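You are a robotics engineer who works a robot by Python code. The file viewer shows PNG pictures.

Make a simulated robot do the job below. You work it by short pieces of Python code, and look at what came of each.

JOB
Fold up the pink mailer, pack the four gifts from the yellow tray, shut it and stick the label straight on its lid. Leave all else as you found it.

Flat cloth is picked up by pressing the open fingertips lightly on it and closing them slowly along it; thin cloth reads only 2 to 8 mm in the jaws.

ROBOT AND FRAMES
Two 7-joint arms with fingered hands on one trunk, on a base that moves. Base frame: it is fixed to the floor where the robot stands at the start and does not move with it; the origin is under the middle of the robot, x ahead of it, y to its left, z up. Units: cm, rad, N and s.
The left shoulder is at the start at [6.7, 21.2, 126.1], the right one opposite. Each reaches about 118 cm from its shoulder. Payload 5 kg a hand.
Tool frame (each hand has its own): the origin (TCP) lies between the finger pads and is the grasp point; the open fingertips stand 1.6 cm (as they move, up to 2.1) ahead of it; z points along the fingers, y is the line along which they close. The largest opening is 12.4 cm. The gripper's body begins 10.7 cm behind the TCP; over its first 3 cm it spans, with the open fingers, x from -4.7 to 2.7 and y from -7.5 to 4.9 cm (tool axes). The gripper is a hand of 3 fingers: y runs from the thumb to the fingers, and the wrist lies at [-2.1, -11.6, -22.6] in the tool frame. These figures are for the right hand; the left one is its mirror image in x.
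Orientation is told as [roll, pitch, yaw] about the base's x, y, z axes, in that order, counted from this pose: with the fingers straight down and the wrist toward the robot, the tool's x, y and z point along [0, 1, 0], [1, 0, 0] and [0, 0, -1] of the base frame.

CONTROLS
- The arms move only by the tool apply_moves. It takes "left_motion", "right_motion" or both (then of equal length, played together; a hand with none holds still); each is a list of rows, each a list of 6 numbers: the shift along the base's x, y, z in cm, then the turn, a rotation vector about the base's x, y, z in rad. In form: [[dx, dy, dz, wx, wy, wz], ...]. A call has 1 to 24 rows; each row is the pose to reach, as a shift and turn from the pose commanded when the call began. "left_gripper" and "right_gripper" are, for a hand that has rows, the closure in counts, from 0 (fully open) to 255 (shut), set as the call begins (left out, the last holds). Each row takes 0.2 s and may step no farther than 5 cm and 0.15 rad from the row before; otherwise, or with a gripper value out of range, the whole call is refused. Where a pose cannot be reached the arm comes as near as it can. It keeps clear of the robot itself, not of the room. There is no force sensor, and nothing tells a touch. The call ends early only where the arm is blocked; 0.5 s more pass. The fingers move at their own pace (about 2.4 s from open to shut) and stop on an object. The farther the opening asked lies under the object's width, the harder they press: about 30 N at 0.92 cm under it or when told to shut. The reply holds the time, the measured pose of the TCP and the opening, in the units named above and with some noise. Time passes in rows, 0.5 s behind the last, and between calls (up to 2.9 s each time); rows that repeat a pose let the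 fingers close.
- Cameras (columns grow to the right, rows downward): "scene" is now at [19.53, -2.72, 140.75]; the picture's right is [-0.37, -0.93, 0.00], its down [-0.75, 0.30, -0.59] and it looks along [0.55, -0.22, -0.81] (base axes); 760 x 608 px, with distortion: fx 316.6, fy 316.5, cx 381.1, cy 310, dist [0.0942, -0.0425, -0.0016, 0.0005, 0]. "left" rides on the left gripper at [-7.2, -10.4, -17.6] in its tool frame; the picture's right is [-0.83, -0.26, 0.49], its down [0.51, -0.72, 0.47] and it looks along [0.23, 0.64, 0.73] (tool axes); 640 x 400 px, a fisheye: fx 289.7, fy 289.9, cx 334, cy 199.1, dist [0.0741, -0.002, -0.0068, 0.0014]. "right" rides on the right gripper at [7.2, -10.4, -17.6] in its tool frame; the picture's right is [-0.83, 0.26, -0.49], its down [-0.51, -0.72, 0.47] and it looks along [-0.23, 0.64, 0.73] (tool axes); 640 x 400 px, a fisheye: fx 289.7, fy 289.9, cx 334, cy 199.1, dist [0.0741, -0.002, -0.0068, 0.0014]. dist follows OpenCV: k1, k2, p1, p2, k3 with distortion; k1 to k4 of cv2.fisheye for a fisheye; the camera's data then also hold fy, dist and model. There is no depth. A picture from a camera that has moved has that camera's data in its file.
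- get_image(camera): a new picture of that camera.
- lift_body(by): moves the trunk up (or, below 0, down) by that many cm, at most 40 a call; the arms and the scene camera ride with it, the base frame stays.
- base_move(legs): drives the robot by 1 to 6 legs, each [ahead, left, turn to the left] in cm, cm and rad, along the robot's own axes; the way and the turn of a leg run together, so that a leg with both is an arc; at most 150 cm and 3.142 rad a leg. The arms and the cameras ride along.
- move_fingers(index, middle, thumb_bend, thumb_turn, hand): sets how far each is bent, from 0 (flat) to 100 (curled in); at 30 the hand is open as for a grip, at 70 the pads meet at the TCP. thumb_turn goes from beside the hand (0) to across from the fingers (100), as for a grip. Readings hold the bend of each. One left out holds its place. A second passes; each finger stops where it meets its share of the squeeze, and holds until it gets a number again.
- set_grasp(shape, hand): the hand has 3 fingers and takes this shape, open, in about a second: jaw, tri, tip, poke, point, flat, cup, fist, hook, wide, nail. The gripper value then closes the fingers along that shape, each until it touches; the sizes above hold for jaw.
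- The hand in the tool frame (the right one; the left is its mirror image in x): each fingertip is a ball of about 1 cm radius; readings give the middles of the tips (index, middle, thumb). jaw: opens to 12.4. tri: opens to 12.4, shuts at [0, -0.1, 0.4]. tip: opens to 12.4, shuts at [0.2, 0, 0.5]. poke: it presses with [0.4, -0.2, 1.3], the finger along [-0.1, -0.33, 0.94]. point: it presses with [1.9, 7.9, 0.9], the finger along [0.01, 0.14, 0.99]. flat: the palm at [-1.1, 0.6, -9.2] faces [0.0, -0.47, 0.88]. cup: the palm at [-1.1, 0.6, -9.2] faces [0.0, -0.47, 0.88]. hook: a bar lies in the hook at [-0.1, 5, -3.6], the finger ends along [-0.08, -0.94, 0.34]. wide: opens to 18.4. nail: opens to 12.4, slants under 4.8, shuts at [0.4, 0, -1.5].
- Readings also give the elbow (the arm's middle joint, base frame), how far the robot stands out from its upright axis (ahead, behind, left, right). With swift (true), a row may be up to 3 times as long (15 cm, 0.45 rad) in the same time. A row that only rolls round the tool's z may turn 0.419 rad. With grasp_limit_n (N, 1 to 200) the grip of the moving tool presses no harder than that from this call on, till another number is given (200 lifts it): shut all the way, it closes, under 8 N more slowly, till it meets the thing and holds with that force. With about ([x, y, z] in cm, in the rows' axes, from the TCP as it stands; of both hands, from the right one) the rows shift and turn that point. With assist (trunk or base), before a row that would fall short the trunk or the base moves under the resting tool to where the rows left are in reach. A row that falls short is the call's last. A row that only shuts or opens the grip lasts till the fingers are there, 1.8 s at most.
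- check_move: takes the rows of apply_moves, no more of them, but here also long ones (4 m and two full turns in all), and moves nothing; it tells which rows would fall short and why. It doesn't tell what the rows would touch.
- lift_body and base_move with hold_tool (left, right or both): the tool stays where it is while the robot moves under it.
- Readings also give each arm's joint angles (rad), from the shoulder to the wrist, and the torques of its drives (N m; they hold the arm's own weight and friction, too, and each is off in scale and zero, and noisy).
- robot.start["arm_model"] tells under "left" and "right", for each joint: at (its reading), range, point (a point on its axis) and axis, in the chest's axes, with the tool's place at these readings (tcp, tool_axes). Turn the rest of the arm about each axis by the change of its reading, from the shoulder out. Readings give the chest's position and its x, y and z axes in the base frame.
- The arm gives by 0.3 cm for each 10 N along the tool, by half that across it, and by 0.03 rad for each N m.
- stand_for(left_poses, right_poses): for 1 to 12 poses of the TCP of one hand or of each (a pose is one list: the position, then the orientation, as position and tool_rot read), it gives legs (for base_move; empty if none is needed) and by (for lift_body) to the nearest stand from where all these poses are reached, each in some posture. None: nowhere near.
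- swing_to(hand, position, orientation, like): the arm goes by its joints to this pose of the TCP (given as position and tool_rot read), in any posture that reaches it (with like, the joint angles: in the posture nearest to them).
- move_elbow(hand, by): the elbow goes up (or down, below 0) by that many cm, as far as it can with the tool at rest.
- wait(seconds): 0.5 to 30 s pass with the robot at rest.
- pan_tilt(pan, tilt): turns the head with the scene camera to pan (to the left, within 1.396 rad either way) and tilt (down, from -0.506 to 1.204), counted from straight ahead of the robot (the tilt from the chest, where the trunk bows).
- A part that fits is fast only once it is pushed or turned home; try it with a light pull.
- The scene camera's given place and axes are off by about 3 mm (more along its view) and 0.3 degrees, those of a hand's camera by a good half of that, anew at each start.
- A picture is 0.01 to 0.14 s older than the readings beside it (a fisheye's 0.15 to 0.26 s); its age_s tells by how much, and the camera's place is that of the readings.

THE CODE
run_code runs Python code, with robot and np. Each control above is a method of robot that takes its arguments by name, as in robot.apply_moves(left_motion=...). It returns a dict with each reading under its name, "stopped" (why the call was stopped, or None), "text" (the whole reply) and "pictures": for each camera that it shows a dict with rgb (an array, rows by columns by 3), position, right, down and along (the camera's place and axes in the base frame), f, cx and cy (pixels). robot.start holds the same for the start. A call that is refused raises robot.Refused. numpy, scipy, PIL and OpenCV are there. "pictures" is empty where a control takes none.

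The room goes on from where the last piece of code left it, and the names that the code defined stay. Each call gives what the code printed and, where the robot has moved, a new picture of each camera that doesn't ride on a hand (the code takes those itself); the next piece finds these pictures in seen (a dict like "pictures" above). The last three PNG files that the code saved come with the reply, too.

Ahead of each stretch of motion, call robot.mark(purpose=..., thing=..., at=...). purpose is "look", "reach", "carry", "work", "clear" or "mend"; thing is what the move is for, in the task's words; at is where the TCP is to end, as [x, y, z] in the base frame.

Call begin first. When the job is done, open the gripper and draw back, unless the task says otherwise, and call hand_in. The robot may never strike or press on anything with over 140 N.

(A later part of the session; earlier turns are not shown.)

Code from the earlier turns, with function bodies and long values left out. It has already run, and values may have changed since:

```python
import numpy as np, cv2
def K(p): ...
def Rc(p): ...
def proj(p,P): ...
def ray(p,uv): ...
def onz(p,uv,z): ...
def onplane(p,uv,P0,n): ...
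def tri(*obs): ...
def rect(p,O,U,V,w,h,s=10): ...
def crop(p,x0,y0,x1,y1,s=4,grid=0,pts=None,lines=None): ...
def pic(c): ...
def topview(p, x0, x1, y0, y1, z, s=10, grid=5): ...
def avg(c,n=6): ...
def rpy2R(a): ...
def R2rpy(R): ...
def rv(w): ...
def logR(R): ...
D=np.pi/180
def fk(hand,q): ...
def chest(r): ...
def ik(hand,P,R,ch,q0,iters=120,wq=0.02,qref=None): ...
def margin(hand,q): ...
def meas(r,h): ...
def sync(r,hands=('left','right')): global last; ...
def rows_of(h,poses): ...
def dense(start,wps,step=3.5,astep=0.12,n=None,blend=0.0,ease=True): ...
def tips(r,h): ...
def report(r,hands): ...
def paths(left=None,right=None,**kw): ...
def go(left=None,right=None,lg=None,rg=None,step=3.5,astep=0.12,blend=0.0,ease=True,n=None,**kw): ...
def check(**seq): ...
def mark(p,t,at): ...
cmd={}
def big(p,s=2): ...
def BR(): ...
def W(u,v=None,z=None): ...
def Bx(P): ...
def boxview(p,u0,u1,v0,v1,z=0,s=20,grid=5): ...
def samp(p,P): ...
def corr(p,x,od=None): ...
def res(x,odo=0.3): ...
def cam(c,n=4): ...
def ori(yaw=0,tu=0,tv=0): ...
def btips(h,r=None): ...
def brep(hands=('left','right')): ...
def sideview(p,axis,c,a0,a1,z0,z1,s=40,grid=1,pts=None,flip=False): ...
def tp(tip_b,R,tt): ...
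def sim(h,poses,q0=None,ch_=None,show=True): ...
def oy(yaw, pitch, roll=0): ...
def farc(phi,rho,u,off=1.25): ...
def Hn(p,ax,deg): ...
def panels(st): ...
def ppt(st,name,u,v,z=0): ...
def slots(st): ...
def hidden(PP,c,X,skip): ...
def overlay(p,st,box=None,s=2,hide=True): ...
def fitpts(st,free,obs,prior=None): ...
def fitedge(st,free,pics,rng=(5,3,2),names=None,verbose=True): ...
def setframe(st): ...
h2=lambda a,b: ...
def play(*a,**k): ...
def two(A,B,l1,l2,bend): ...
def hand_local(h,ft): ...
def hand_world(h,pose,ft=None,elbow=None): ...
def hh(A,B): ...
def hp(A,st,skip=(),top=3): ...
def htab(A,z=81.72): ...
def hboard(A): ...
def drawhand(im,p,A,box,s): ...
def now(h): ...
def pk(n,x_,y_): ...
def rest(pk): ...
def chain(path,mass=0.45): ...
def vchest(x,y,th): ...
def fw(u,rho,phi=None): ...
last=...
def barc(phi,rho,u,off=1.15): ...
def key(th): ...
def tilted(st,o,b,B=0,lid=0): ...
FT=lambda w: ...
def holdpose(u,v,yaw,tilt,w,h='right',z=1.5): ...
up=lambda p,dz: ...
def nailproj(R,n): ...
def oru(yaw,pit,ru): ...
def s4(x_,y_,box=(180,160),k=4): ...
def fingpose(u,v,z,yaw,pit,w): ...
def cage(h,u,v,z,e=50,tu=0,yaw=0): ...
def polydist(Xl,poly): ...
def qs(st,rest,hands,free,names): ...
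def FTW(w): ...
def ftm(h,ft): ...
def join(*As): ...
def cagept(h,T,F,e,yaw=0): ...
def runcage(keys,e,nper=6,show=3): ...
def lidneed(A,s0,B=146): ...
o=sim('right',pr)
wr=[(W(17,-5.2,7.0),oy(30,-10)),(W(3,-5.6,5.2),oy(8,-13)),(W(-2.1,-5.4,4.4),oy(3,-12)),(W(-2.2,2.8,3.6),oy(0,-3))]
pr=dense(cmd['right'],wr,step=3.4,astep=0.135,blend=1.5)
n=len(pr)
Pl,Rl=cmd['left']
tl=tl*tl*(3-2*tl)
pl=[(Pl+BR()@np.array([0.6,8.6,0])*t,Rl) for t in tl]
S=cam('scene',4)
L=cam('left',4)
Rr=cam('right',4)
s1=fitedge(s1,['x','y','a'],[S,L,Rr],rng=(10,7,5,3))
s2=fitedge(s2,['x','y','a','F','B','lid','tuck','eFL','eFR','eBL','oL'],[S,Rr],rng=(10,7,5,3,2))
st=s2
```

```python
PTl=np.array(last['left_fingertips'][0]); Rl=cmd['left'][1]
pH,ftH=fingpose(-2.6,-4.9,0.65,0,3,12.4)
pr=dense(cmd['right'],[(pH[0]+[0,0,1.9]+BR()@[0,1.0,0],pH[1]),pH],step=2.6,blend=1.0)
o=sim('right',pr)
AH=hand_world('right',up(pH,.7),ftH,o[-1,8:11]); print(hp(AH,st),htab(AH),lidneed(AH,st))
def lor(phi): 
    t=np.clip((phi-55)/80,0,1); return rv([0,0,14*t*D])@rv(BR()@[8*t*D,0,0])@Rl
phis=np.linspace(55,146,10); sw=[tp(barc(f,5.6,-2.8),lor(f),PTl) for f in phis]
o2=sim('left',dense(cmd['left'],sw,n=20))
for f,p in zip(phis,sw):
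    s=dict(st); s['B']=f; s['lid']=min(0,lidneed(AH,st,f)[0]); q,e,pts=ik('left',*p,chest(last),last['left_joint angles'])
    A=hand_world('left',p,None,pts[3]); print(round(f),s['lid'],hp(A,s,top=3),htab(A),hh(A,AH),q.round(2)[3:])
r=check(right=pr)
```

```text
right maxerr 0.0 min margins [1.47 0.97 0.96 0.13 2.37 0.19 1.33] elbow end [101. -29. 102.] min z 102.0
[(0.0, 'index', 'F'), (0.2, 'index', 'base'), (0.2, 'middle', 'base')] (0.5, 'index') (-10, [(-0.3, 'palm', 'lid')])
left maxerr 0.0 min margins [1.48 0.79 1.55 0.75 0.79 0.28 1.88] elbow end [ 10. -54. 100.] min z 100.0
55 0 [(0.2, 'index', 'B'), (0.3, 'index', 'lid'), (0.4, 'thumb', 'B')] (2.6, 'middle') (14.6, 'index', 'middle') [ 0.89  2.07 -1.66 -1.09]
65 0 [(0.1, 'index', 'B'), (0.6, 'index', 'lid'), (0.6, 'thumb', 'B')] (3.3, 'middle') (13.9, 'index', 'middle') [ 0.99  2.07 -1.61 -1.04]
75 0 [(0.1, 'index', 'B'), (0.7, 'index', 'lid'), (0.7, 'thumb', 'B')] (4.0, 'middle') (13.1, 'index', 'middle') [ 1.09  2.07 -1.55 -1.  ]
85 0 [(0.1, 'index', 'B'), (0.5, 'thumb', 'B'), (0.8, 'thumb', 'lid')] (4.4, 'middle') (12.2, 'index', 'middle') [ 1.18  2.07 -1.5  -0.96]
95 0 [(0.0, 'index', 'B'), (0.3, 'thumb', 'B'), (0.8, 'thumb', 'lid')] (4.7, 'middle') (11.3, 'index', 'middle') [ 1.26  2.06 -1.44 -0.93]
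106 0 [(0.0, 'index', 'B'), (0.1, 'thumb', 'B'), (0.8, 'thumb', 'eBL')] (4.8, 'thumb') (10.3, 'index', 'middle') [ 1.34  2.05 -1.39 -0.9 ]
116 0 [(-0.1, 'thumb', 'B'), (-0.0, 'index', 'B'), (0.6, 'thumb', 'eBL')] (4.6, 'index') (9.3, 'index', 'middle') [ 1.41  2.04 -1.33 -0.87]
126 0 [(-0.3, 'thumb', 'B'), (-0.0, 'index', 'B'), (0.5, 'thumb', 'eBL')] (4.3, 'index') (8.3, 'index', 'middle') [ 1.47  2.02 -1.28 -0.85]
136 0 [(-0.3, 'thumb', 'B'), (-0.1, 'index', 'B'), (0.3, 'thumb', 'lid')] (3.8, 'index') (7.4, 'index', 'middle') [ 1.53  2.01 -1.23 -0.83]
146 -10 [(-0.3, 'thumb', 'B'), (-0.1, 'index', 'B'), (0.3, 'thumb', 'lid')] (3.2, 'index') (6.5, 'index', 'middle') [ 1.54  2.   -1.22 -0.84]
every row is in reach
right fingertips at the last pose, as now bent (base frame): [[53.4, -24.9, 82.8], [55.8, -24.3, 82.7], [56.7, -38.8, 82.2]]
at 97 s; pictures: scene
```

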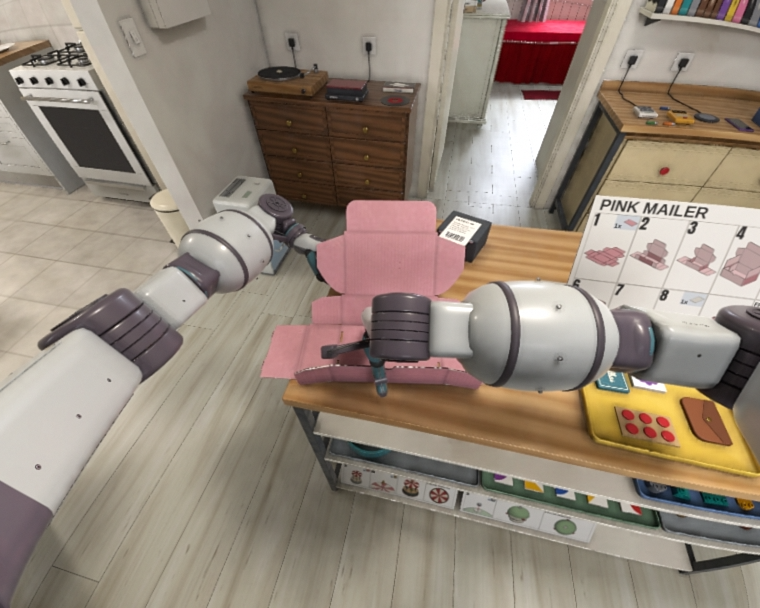

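```python
pH,ftH=fingpose(-2.6,-4.7,0.6,0,3,12.4)
pr=dense(cmd['right'],[(pH[0]+[0,0,2.0]+BR()@[0,0.8,0],pH[1]),pH],step=2.6,blend=1.0)
mark('reach','pink mailer: hold its base down',pH[0])
r=play(right=pr); brep(['right'])
def lor(phi): 
    t=np.clip((phi-55)/80,0,1); return rv([0,0,4*t*D])@rv(BR()@[6*t*D,0,0])@Rl
ok=abs(btips('right')[:2,2].mean()-1.3)<0.5 and (meas(last,'right')[0]-cmd['right'][0])[2]>0.25
print(ok)
if ok:
    sw=[tp(barc(f,5.6,-2.8),lor(f),PTl) for f in np.linspace(58,140,10)]
    mark('work','pink mailer: crease the back wall',sw[-1][0])
    r=go(left=sw,step=1.4)
S=cam('scene',4); L=cam('left',4); Rr=cam('right',4); brep()
s1=dict(st); s1.update(B=138,lid=-6,F=75) if ok else None
s1=fitedge(s1,['x','y','a','F','B','lid','eBL','eBR'],[S,L,Rr],rng=(8,5,3,2))
overlay(S,s1,(230,220,580,500),4).save('s.png'); overlay(L,s1).save('l.png'); overlay(Rr,s1).save('r.png')
```

```text
right P [ 55.35 -31.53  83.14] rpy [ 0.4 -4.6 99.8] err [-0.1  -0.1   0.51] [ 1.5  0.7 -0.3] w 11.8 elb [101. -29. 101.] marg 0.13
right TCP [ -3.09 -12.     1.22] cmd [ -2.98 -11.92   0.71] tips [[-3.9, -5.0, 1.38], [-1.45, -4.52, 1.5], [-3.11, -19.16, 0.38]] tool [[0.85, 6.98, 0.41], [-1.6, 7.49, 0.32], [-0.03, -7.21, 0.26]] bend [31.0, 29.0, 33.0, 97.0]
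True
left P [ 45.79 -16.05  83.36] rpy [-29.2 -17.   14.8] err [ 0.16 -0.11  0.24] [-0.1 -0.1  0.8] w 0.0 elb [ 13. -50. 101.] marg 0.6
left TCP [-9.77  4.92  1.44] cmd [-9.91  5.06  1.2 ] tips [[-2.33, 3.9, 4.81], [-12.54, 9.32, 6.28], [-7.39, 4.75, 6.29]] tool [[-1.95, 8.0, -0.15], [1.42, -0.88, -6.9], [-2.25, 3.68, -3.27]] bend [27.0, 100.0, 100.0, 87.0]
right TCP [ -3.12 -11.83   1.18] cmd [ -2.98 -11.92   0.71] tips [[-3.94, -4.84, 1.41], [-1.4, -4.84, 1.22], [-3.13, -18.99, 0.27]] tool [[0.85, 6.98, 0.41], [-1.69, 6.98, 0.59], [-0.03, -7.21, 0.26]] bend [31.0, 31.0, 33.0, 97.0]
x=56.31(0.02) y=-19.51(0.01) a=10.09(0.06) F=77.20(0.24) B=134.99(0.21) lid=0.53(0.35) eBL=-0.21(0.42) eBR=-1.90(0.52) | n 829 med 0.43
at 101 s; pictures: scene, s.png, l.png, r.png
```

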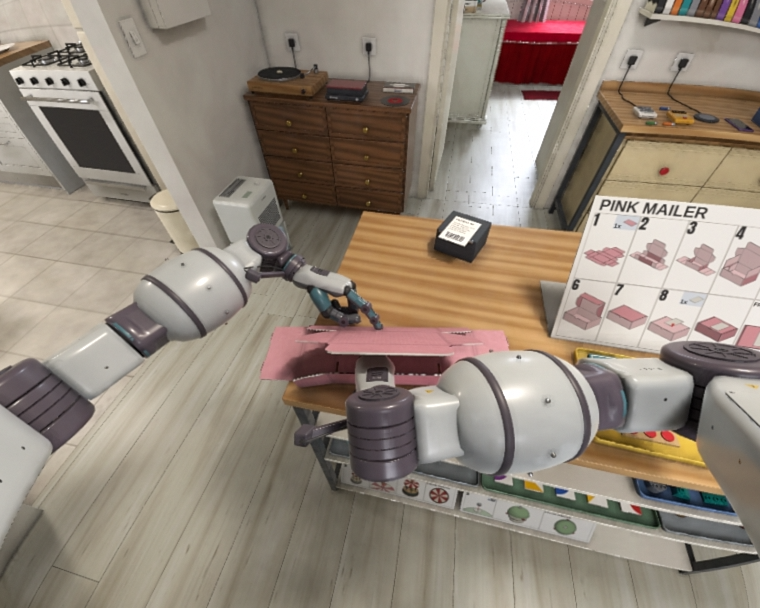

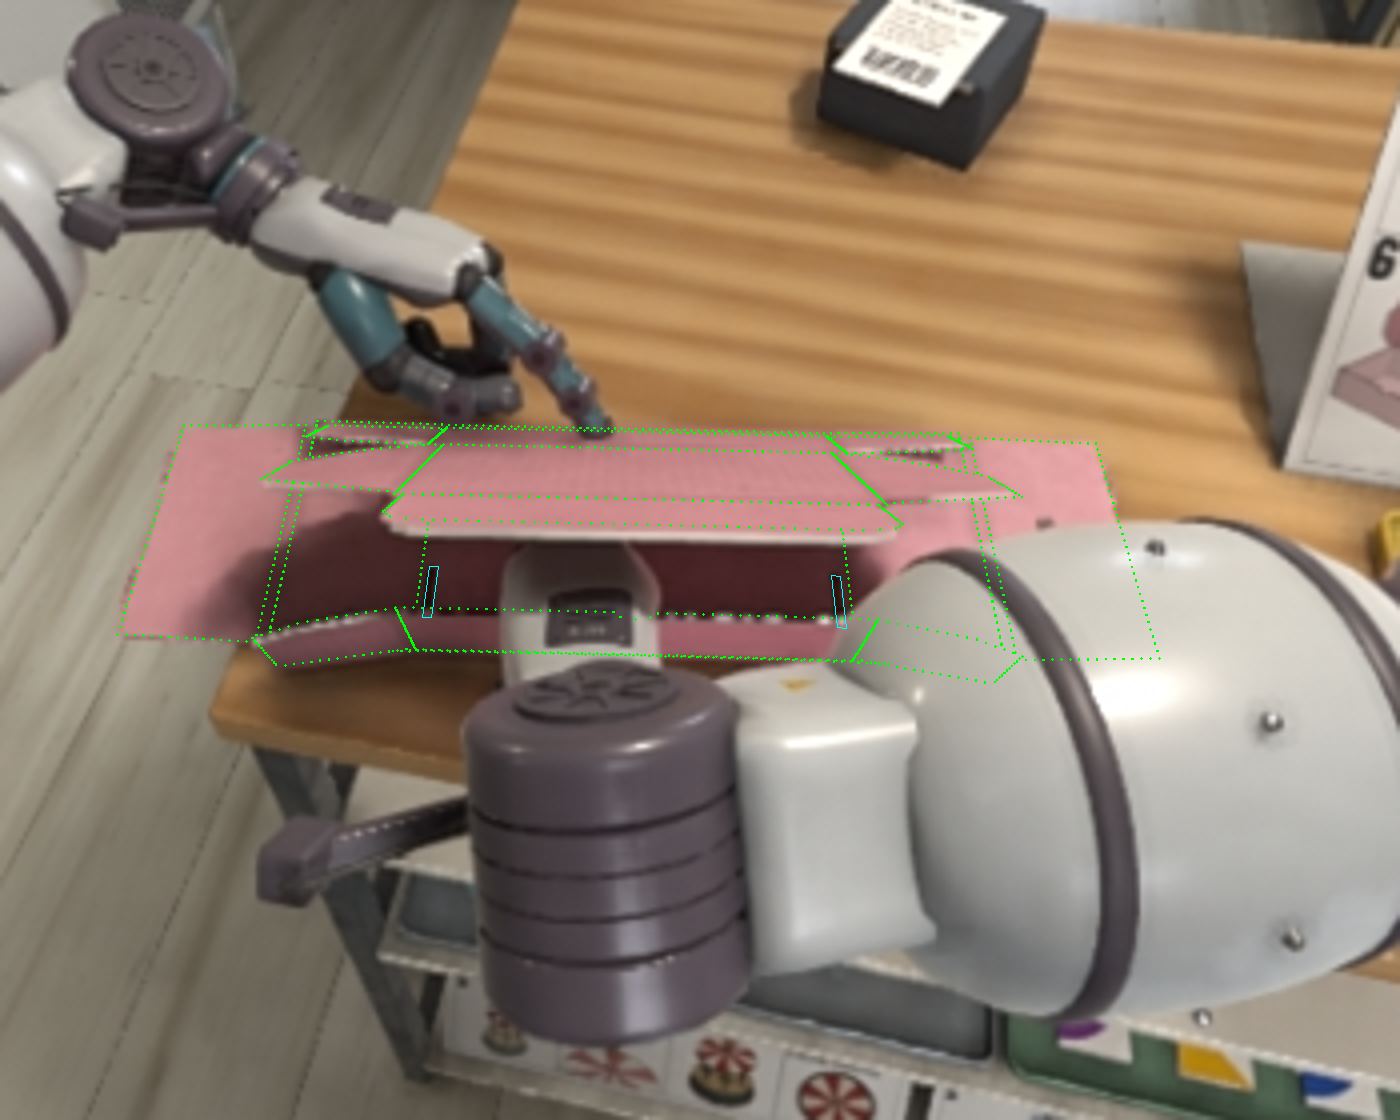

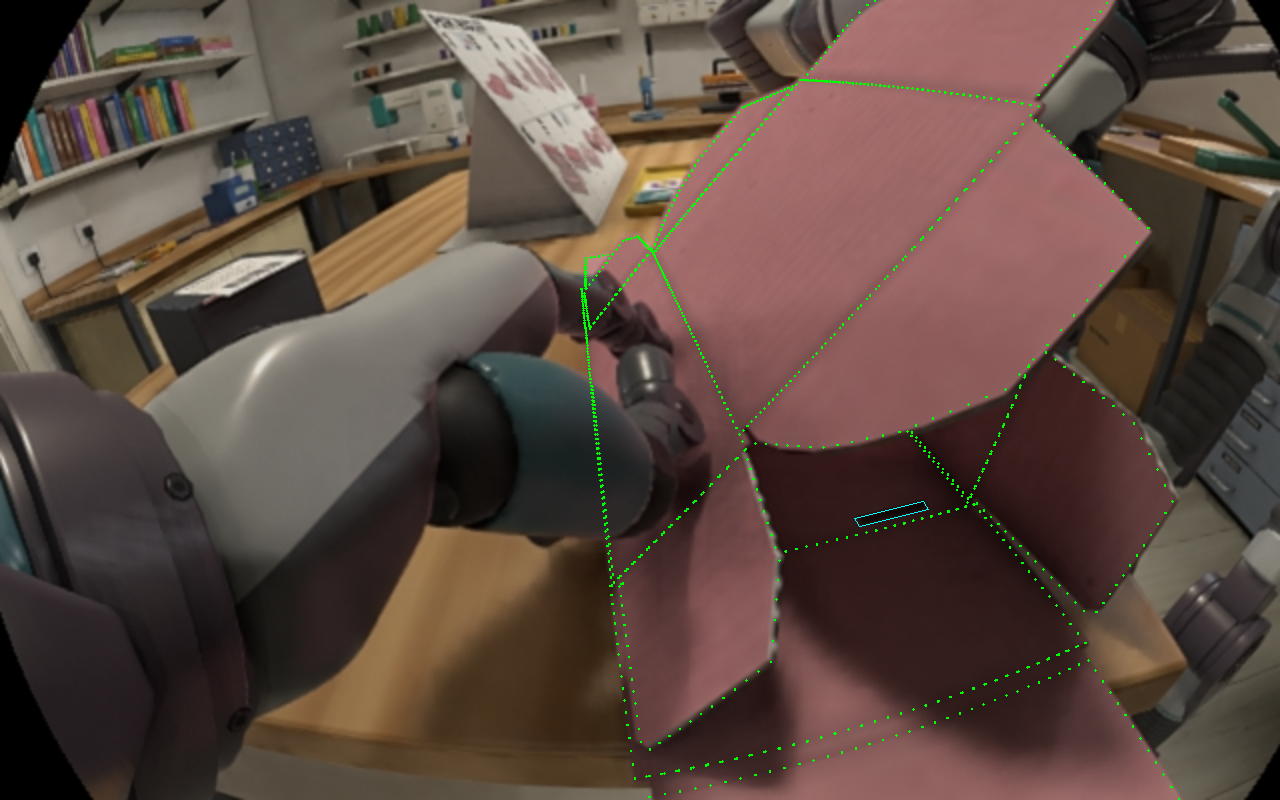

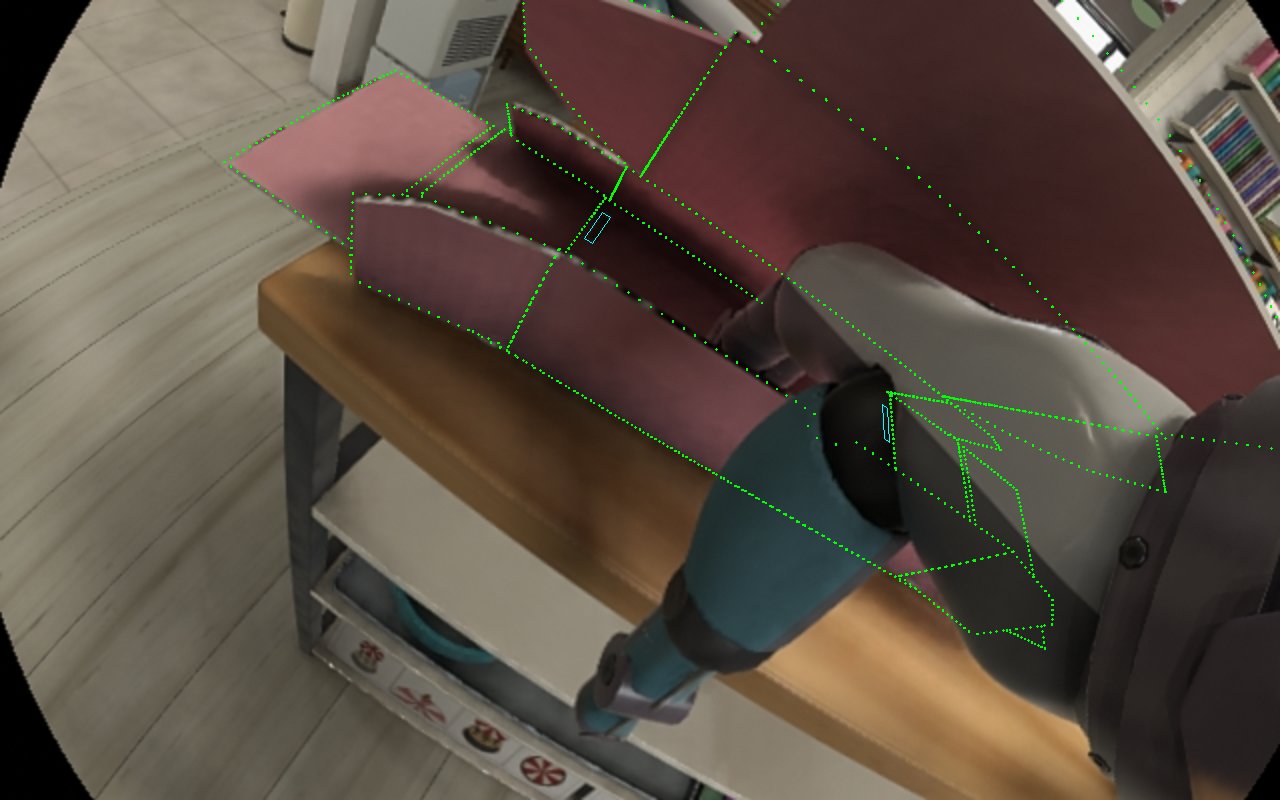

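```python
st=s1; setframe(st)
sw=[tp(barc(f,5.6,-2.7),lor(f),PTl) for f in (146,151,156.5)]
mark('work','pink mailer: crease the back wall',sw[-1][0])
r=go(left=sw,step=0.7)
S=cam('scene',4); L=cam('left',4); Rr=cam('right',4); brep()
s1=dict(st); s1.update(B=148,lid=-9)
s1=fitedge(s1,['x','y','a','F','B','lid','eBL','eBR','tuck'],[S,L,Rr],rng=(8,5,3,2))
overlay(L,s1).save('l.png'); overlay(Rr,s1).save('r.png'); print(last['left_joint torques'])
```

```text
left P [ 45.94 -17.27  82.7 ] rpy [-29.9 -18.4  16.4] err [-0.01  0.09  0.78] [-0.3 -1.6  2.1] w 0.0 elb [ 12. -51. 100.] marg 0.64
left TCP [-9.81  4.02  0.78] cmd [-9.81  3.93  0.  ] tips [[-2.38, 3.45, 4.36], [-12.81, 8.38, 5.51], [-7.55, 3.94, 5.7]] tool [[-1.74, 8.08, -0.25], [1.42, -0.88, -6.9], [-2.25, 3.68, -3.27]] bend [26.0, 100.0, 100.0, 87.0]
right TCP [ -3.1  -11.69   1.16] cmd [ -2.93 -11.58   0.71] tips [[-3.91, -4.7, 1.37], [-1.56, -4.68, 1.28], [-3.11, -18.85, 0.26]] tool [[0.85, 6.98, 0.41], [-1.5, 7.0, 0.5], [-0.03, -7.21, 0.26]] bend [31.0, 31.0, 33.0, 97.0]
x=56.35(0.01) y=-19.78(0.02) a=10.41(0.05) F=76.82(0.27) B=139.55(0.23) lid=1.14(0.37) eBL=-6.10(0.73) eBR=-10.21(0.73) tuck=1.44(0.46) | n 798 med 0.37
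[28.8, 11.07, 5.99, 7.86, -0.04, -3.09, -0.86]
at 103 s; pictures: scene, l.png, r.png
```

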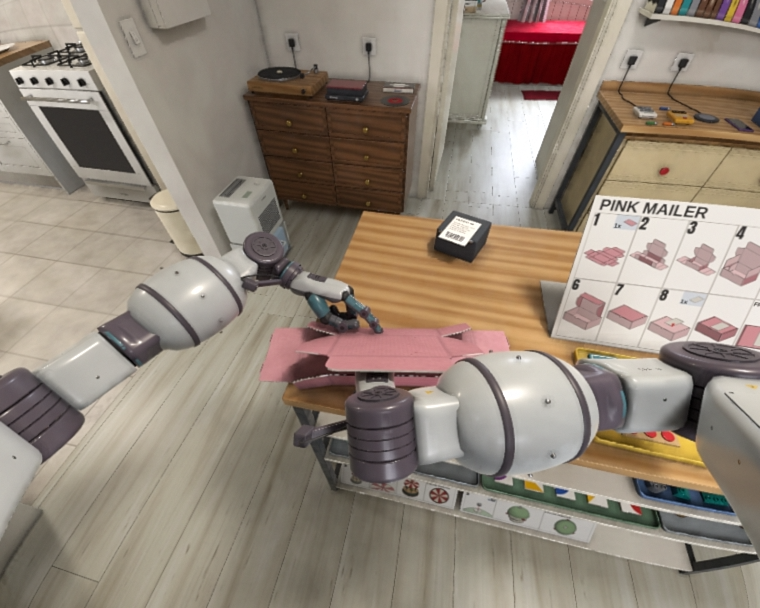

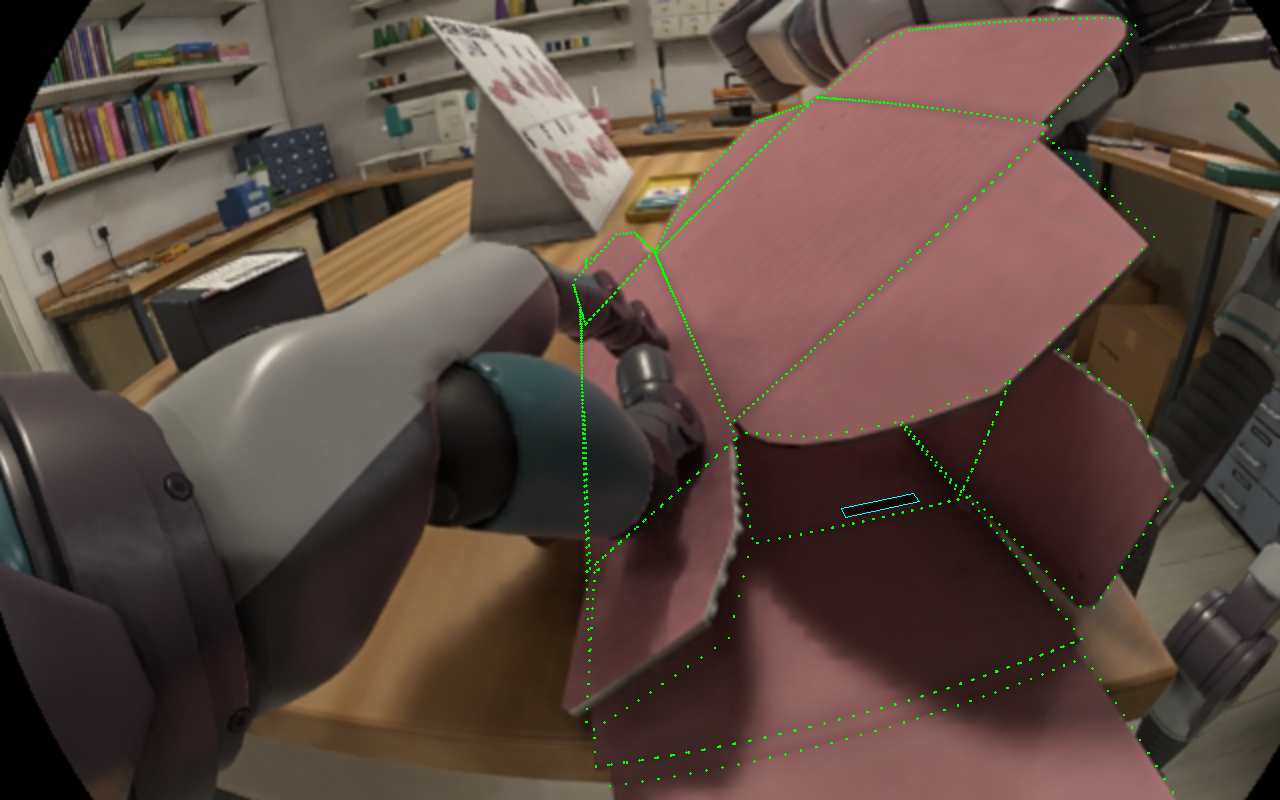

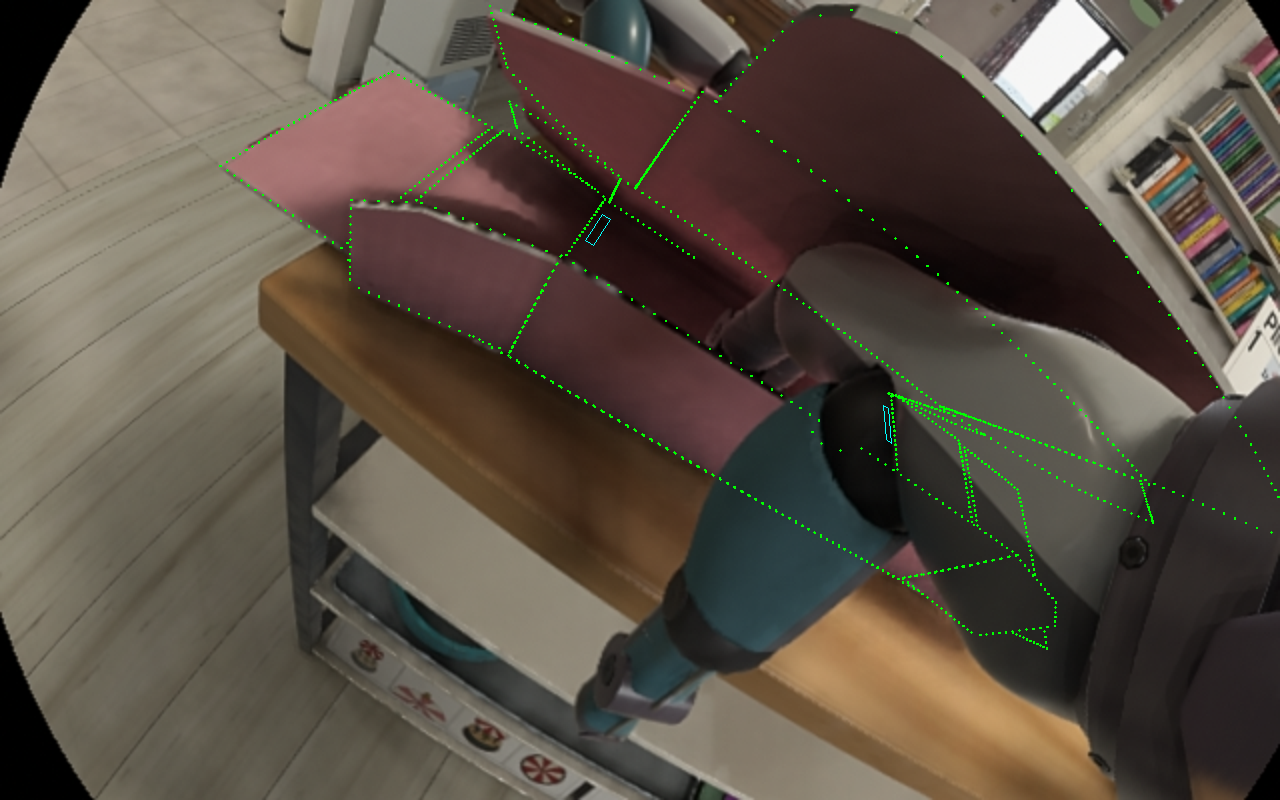

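```python
st=s1; setframe(st)
PTl=np.array([-1.92,7.75,-0.05])
def earpt(s0,n,phi,s=5.3,h=3.0,off=1.05,wall=None):
    s_=dict(s0); s_[n]=phi
    if wall is not None: s_[n[1]]=wall
    su=-1 if n[2]=='L' else 1; sv=1 if n[1]=='B' else -1
    return Bx(ppt(s_,n,su*(11.31+s),sv*(7.43+h),-0.2-off)),s_
print((BR().T@Rl).T.round(2), (BR().T@oru(-90,15,-34)).T.round(2))
sB=dict(st); sB.update(B=63,lid=1,eBL=-8,eBR=-8)
t_end,_=earpt(sB,'eBL',-8,5.3,3.4,2.4); print(t_end)
Rs=oru(-84,22,-30)
wl=[tp(barc(f,5.6,-2.7),lor(f),PTl) for f in (140,125,110,95,80)]+[tp(barc(64,5.4,-4),lor(60),PTl),tp(barc(56,5.0,-9,1.6),oru(-88,18,-33),PTl),tp(t_end,Rs,PTl)]
pl=dense(cmd['left'],wl,step=2.2,blend=1.0); o=sim('left',pl)
for i,p in enumerate(pl):
    A=hand_world('left',p,None,o[i,8:11]); print(i,Bx(p[0]+p[1]@PTl).round(1),hp(A,sB,top=3),htab(A),o[i,-2].round(2))
```

```text
[[ 0.15  0.82 -0.55]
 [ 0.96  0.02  0.29]
 [ 0.25 -0.57 -0.78]] [[ 0.    0.83 -0.56]
 [ 0.97  0.14  0.21]
 [ 0.26 -0.54 -0.8 ]]
[-16.20452372  11.8326834    1.69789978]
left maxerr 0.0 min margins [1.56 0.87 1.54 0.97 0.75 0.39 1.95] elbow end [ 10. -52. 102.] min z 100.0
0 [-2.6  3.4  3.7] [(-2.3, 'palm', 'dL'), (-1.9, 'palm', 'lid'), (-0.5, 'middle', 'lid')] (2.9, 'thumb') -1.4
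1 [-2.7  4.7  4.8] [(-1.7, 'palm', 'lid'), (-1.5, 'palm', 'dL'), (-1.3, 'middle', 'lid')] (4.0, 'thumb') -1.43
2 [-2.7  6.7  5.5] [(-2.3, 'palm', 'dL'), (-1.8, 'thumb', 'dL'), (-1.7, 'palm', 'lid')] (4.6, 'middle') -1.49
3 [-2.7  8.8  5.4] [(-1.2, 'index', 'lid'), (-1.2, 'thumb', 'B'), (-1.0, 'thumb', 'eBL')] (4.3, 'middle') -1.55
4 [-3.6 10.4  4.6] [(-0.3, 'index', 'B'), (0.0, 'index', 'lid'), (-0.0, 'thumb', 'B')] (3.4, 'middle') -1.62
5 [-5.4 11.   3.9] [(0.6, 'index', 'B'), (0.6, 'thumb', 'B'), (0.6, 'thumb', 'lid')] (2.9, 'middle') -1.6
6 [-7.4 11.3  3.5] [(0.4, 'thumb', 'eBL'), (1.0, 'index', 'B'), (1.0, 'thumb', 'B')] (2.6, 'middle') -1.55
7 [-9.5 11.6  3. ] [(0.1, 'thumb', 'eBL'), (1.5, 'index', 'B'), (1.8, 'index', 'dL')] (2.4, 'index') -1.5
8 [-11.7  11.7   2.6] [(0.1, 'thumb', 'eBL'), (1.7, 'index', 'eBL'), (1.8, 'index', 'B')] (2.0, 'index') -1.49
9 [-13.8  11.7   2.2] [(0.2, 'thumb', 'eBL'), (1.5, 'index', 'eBL'), (2.8, 'index', 'B')] (1.5, 'index') -1.47
10 [-15.6  11.8   1.8] [(1.5, 'index', 'eBL'), (1.5, 'thumb', 'eBL'), (3.3, 'thumb', 'iL')] (1.2, 'index') -1.46
11 [-16.2  11.8   1.7] [(1.5, 'index', 'eBL'), (2.1, 'thumb', 'eBL'), (3.2, 'thumb', 'iL')] (1.1, 'index') -1.46
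at 103 s; pictures: none, as the robot has not moved
```

```python
Rs=oru(-86,20,-33)
wl=[tp(barc(f,5.6,-2.7),lor(f),PTl) for f in (140,125,110,95,80)]+[tp(barc(62,5.4,-4),lor(60),PTl),tp(barc(55,5.2,-9,1.8),oru(-89,17,-35),PTl),tp([-16.4,12.0,2.1],Rs,PTl)]
mark('reach','pink mailer: left back ear',wl[-1][0])
r=go(left=wl,step=2.1,blend=1.0)
S=cam('scene',4); L=cam('left',4); Rr=cam('right',4); brep()
s1=dict(st); s1.update(B=63,lid=1,eBL=-4,eBR=-4,tuck=0)
s1=fitedge(s1,['x','y','a','F','B','lid','eBL','eBR','eFL'],[S,L,Rr],rng=(10,7,5,3,2))
overlay(S,s1,(230,170,580,450),4).save('s.png'); overlay(L,s1).save('l.png'); overlay(Rr,s1).save('r.png')
```

```text
left P [ 30.95 -12.49  81.21] rpy [-34.3 -14.5  24.8] err [0.1  0.07 0.22] [-0.1 -0.  -0.1] w 0.0 elb [ 11. -49. 103.] marg 0.45
left TCP [-23.67  11.76  -0.71] cmd [-23.78  11.71  -0.93] tips [[-16.34, 12.06, 2.3], [-26.94, 16.14, 3.82], [-21.17, 12.38, 4.05]] tool [[-1.9, 7.7, -0.06], [1.42, -0.88, -6.9], [-2.25, 3.68, -3.27]] bend [28.0, 100.0, 100.0, 87.0]
right TCP [ -3.03 -11.35   1.21] cmd [ -2.99 -11.29   0.71] tips [[-3.82, -4.35, 1.38], [-1.4, -4.05, 1.46], [-3.07, -18.51, 0.35]] tool [[0.85, 6.98, 0.41], [-1.57, 7.31, 0.35], [-0.03, -7.21, 0.26]] bend [31.0, 30.0, 33.0, 97.0]
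x=56.30(0.01) y=-19.63(0.02) a=10.60(0.05) F=74.32(0.27) B=69.63(0.28) lid=-0.83(0.46) eBL=-1.22(0.38) eBR=-0.26(0.90) eFL=-9.31(0.42) | n 1399 med 0.34
at 107 s; pictures: scene, s.png, l.png, r.png
```

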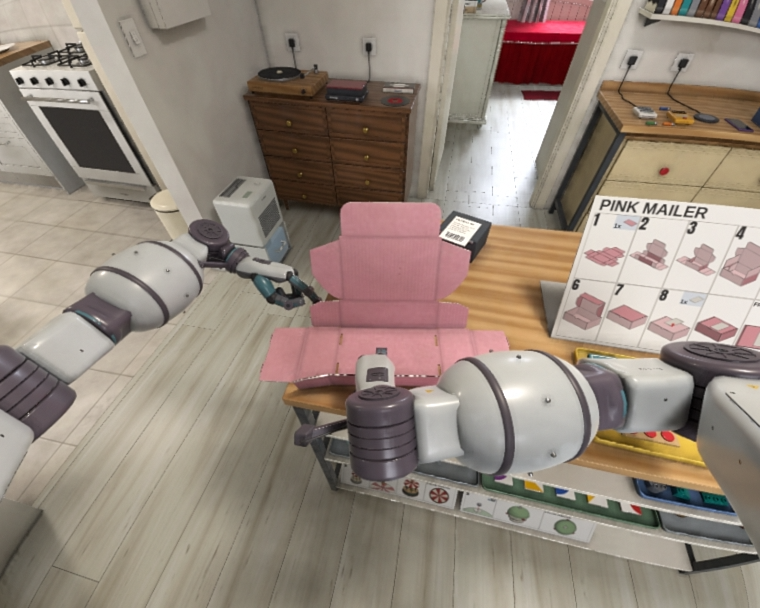

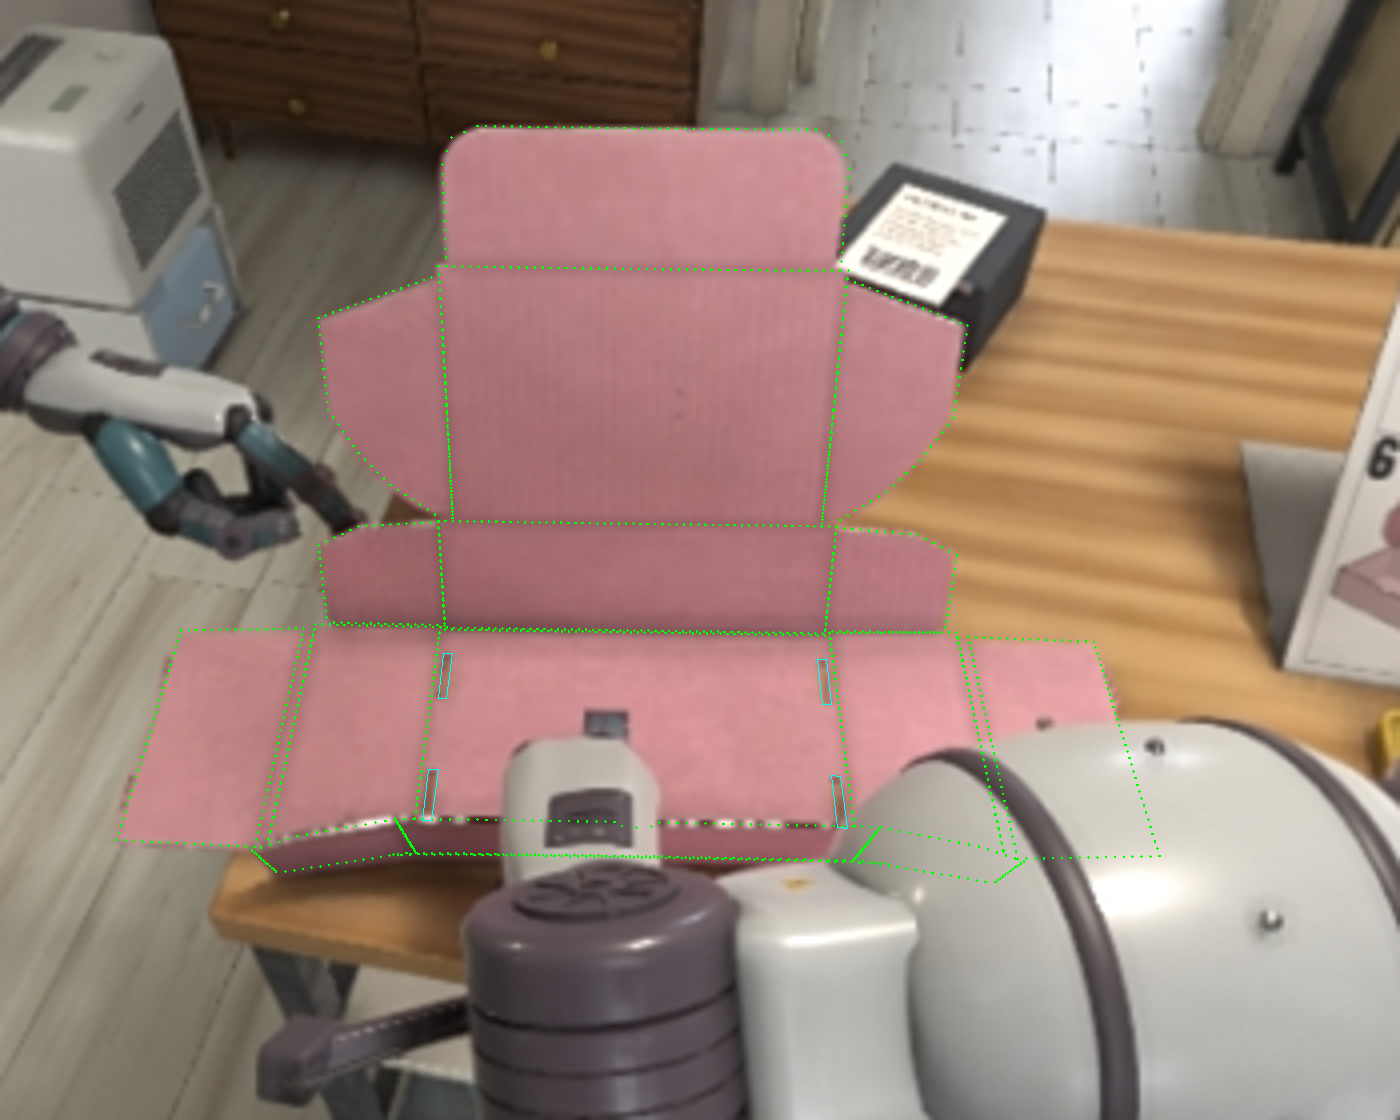

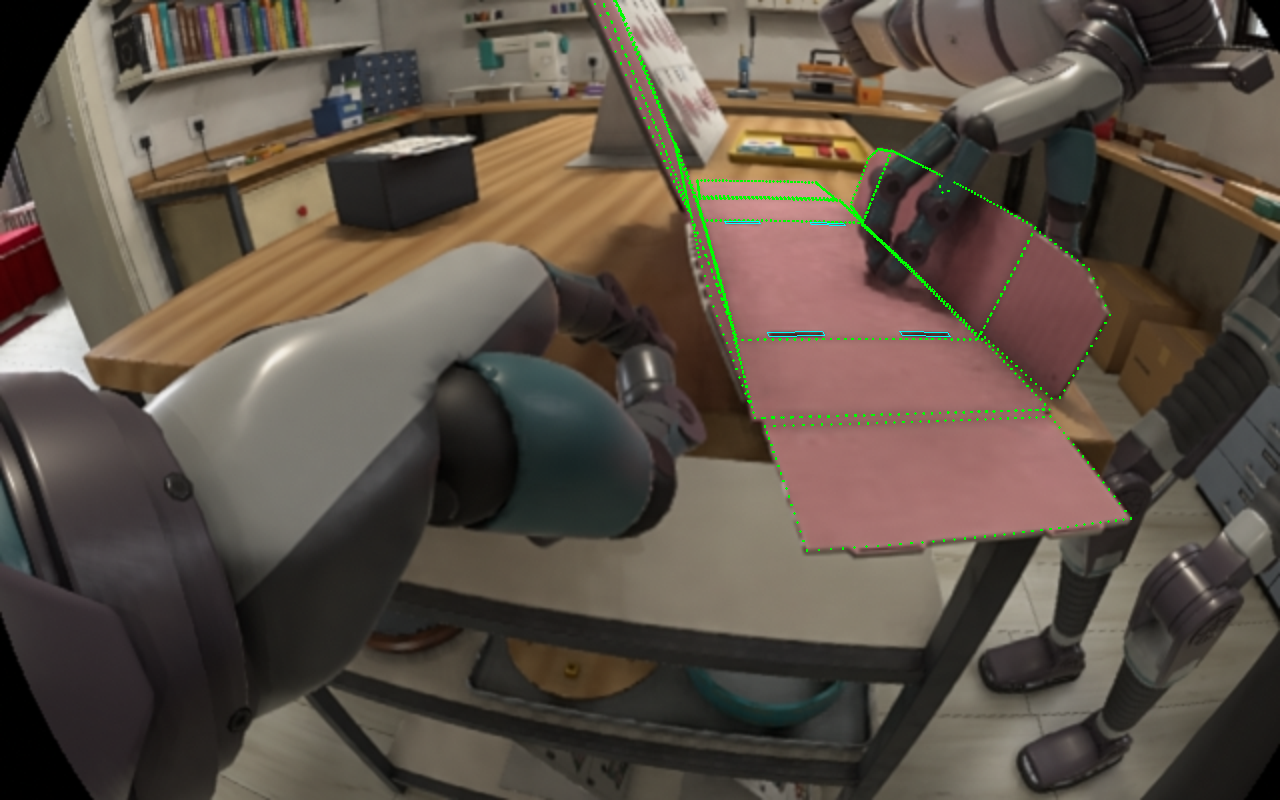

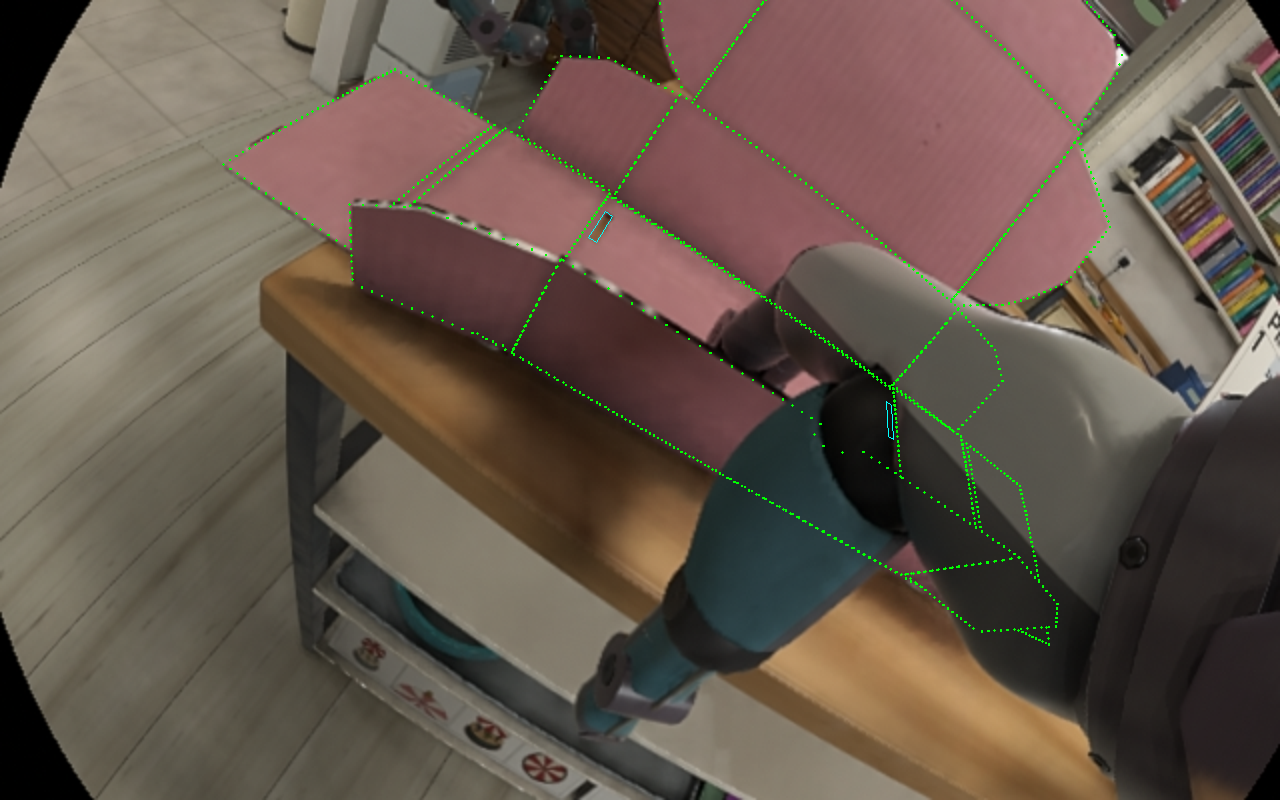

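```python
st=s1; setframe(st)
PTl=np.array([-1.9,7.72,-0.06])
def earsweep(n,phis,oris,s=5.2,h=3.0):
    out=[]
    for f,o in zip(phis,oris):
        c=np.cos(f*D); wall=st[n[1]]+(5*c if c>0 else 10*c)
        t,s_=earpt(st,n,f,s,h,1.05,wall); out.append((tp(t,o,PTl),s_,t))
    return out
ph=np.array([0,20,40,60,80,100,120,140,155,167.])
o1=[oru(np.interp(f,[0,60,167],[-85,-80,-58]),np.interp(f,[0,167],[20,10]),np.interp(f,[0,90,167],[-29,-8,6])) for f in ph]
E1=earsweep('eBL',ph,o1)
AH=now('right')
q=np.array(last['left_joint angles'])
for (p,s_,t),f in zip(E1,ph):
    q,e,pts=ik('left',*p,chest(last),q); A=hand_world('left',p,None,pts[3]); print(f,t.round(1),hp(A,s_,top=4),hh(A,AH),round(e,1),margin('left',q).min().round(2))
print()
ph2=np.array([-9,15,40,65,90,110,128,143.])
o2=[oru(np.interp(f,[-9,60,143],[-72,-80,-98]),np.interp(f,[-9,143],[12,12]),np.interp(f,[-9,90,143],[14,2,-6])) for f in ph2]
sF=dict(st); st['eBL']=84
E2=earsweep('eFL',ph2,o2,s=5.0); st['eBL']=sF['eBL']
for (p,s_,t),f in zip(E2,ph2):
    q,e,pts=ik('left',*p,chest(last),q); A=hand_world('left',p,None,pts[3]); print(f,t.round(1),hp(A,s_,top=4),hh(A,AH),hp(AH,s_,skip=('base','F'),top=1),round(e,1),margin('left',q).min().round(2))
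```

```text
0.0 [-16.5   9.3   2.7] [(0.0, 'index', 'eBL'), (2.0, 'index', 'oL'), (2.0, 'thumb', 'eBL'), (2.1, 'thumb', 'iL')] (16.8, 'index', 'index') 0.0 0.55
20.0 [-16.6   7.6   3.2] [(0.1, 'index', 'eBL'), (1.9, 'index', 'oL'), (2.2, 'thumb', 'iL'), (2.5, 'thumb', 'eBL')] (15.7, 'index', 'index') 0.0 0.64
40.0 [-16.    5.9   3.7] [(0.1, 'index', 'eBL'), (2.4, 'index', 'oL'), (2.9, 'thumb', 'iL'), (3.0, 'thumb', 'eBL')] (14.2, 'index', 'index') 0.0 0.74
60.0 [-14.9   4.6   4.2] [(0.1, 'index', 'eBL'), (2.9, 'index', 'oL'), (3.5, 'thumb', 'iL'), (3.6, 'thumb', 'eBL')] (12.5, 'index', 'index') 0.0 0.84
80.0 [-13.3   3.8   4.6] [(0.1, 'index', 'eBL'), (3.3, 'index', 'oL'), (3.7, 'index', 'base'), (4.1, 'thumb', 'brL')] (10.9, 'index', 'index') 0.0 0.75
100.0 [-11.5   3.6   4.9] [(0.1, 'index', 'eBL'), (3.7, 'index', 'base'), (3.7, 'index', 'oL'), (4.2, 'index', 'B')] (9.5, 'index', 'index') 0.0 0.64
120.0 [-9.7  4.1  5. ] [(0.1, 'index', 'eBL'), (3.8, 'index', 'base'), (4.0, 'index', 'B'), (4.1, 'index', 'oL')] (8.8, 'index', 'index') 0.0 0.57
140.0 [-8.   5.1  4.7] [(0.1, 'index', 'eBL'), (3.1, 'index', 'B'), (3.5, 'index', 'base'), (4.4, 'thumb', 'oL')] (8.9, 'index', 'index') 0.0 0.51
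155.0 [-7.1  6.1  4.3] [(0.1, 'index', 'eBL'), (2.1, 'index', 'B'), (3.1, 'index', 'base'), (3.9, 'thumb', 'oL')] (9.2, 'thumb', 'index') 0.0 0.49
167.0 [-6.5  6.9  3.8] [(0.1, 'index', 'eBL'), (1.2, 'index', 'B'), (2.6, 'index', 'base'), (3.4, 'index', 'lid')] (9.1, 'thumb', 'index') 0.0 0.48

-9.0 [-16.1  -9.9   2.7] [(0.1, 'index', 'eFL'), (2.2, 'thumb', 'eFL'), (2.4, 'index', 'oL'), (3.4, 'middle', 'eFL')] (10.8, 'index', 'index') [(6.0, 'index', 'eFL')] 0.0 0.27
15.0 [-16.4  -7.8   3.1] [(0.1, 'index', 'eFL'), (1.8, 'index', 'oL'), (2.8, 'index', 'brL'), (3.0, 'thumb', 'eFL')] (10.6, 'index', 'index') [(6.0, 'index', 'eFL')] 0.0 0.35
40.0 [-15.9  -5.8   3.5] [(0.1, 'index', 'eFL'), (2.3, 'index', 'oL'), (2.9, 'thumb', 'iL'), (3.5, 'index', 'brL')] (9.9, 'index', 'index') [(6.0, 'index', 'eFL')] 0.0 0.42
65.0 [-14.5  -4.2   3.9] [(0.1, 'index', 'eFL'), (2.7, 'index', 'oL'), (3.5, 'thumb', 'iL'), (3.7, 'index', 'base')] (8.6, 'index', 'index') [(6.0, 'index', 'eFL')] 0.0 0.49
90.0 [-12.4  -3.4   4.3] [(0.1, 'index', 'eFL'), (3.1, 'index', 'oL'), (3.2, 'index', 'base'), (3.6, 'index', 'eBL')] (6.7, 'index', 'index') [(5.9, 'index', 'eFL')] 0.0 0.56
110.0 [-10.7  -3.6   4.6] [(0.1, 'index', 'eFL'), (3.4, 'index', 'base'), (3.5, 'index', 'oL'), (4.0, 'index', 'F')] (5.0, 'index', 'index') [(4.6, 'index', 'eFL')] 0.0 0.61
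128.0 [-9.1 -4.2  4.6] [(0.1, 'index', 'eFL'), (2.6, 'middle', 'eBL'), (3.4, 'index', 'base'), (3.5, 'index', 'F')] (3.3, 'index', 'index') [(2.5, 'index', 'eFL')] 0.0 0.65
143.0 [-8.  -5.   4.4] [(0.1, 'index', 'eFL'), (2.0, 'middle', 'eBL'), (2.8, 'index', 'F'), (3.2, 'index', 'base')] (2.0, 'index', 'index') [(0.7, 'index', 'eFL')] 0.0 0.69
at 107 s; pictures: none, as the robot has not moved
```

```python
wl=[e[0] for e in E1]
mark('work','pink mailer: fold the left back ear in',wl[-1][0])
r=go(left=wl,step=1.9,blend=0.5)
S=cam('scene',4); L=cam('left',4); Rr=cam('right',4); brep()
s1=dict(st); s1.update(B=62,eBL=160)
s1=fitedge(s1,['x','y','a','F','B','lid','eBL','eFL'],[S,L,Rr],rng=(10,7,5,3,2))
overlay(S,s1,(230,170,580,450),4).save('s.png'); overlay(L,s1).save('l.png'); overlay(Rr,s1).save('r.png')
```

```text
left P [ 41.79 -17.7   84.25] rpy [  5.2 -13.5  41.5] err [ 0.04 -0.12  0.15] [ 0.2 -0.3 -0.1] w 0.0 elb [  3. -64. 104.] marg 0.47
left TCP [-13.91   4.57   2.33] cmd [-13.93   4.69   2.18] tips [[-6.31, 6.89, 4.03], [-16.45, 3.97, 8.93], [-10.15, 3.86, 6.15]] tool [[-1.91, 7.9, -0.03], [1.42, -0.88, -6.9], [-2.25, 3.68, -3.27]] bend [27.0, 100.0, 100.0, 87.0]
right TCP [ -3.09 -11.37   1.25] cmd [ -3.01 -11.44   0.71] tips [[-3.86, -4.38, 1.46], [-1.4, -4.17, 1.39], [-3.14, -18.53, 0.36]] tool [[0.85, 6.98, 0.41], [-1.61, 7.21, 0.49], [-0.03, -7.21, 0.26]] bend [31.0, 30.0, 33.0, 97.0]
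x=56.30(0.01) y=-19.59(0.02) a=10.65(0.05) F=74.78(0.26) B=57.45(0.52) lid=-2.84(0.73) eBL=176.84(2.57) eFL=-8.88(0.42) | n 1234 med 0.49
at 111 s; pictures: scene, s.png, l.png, r.png
```

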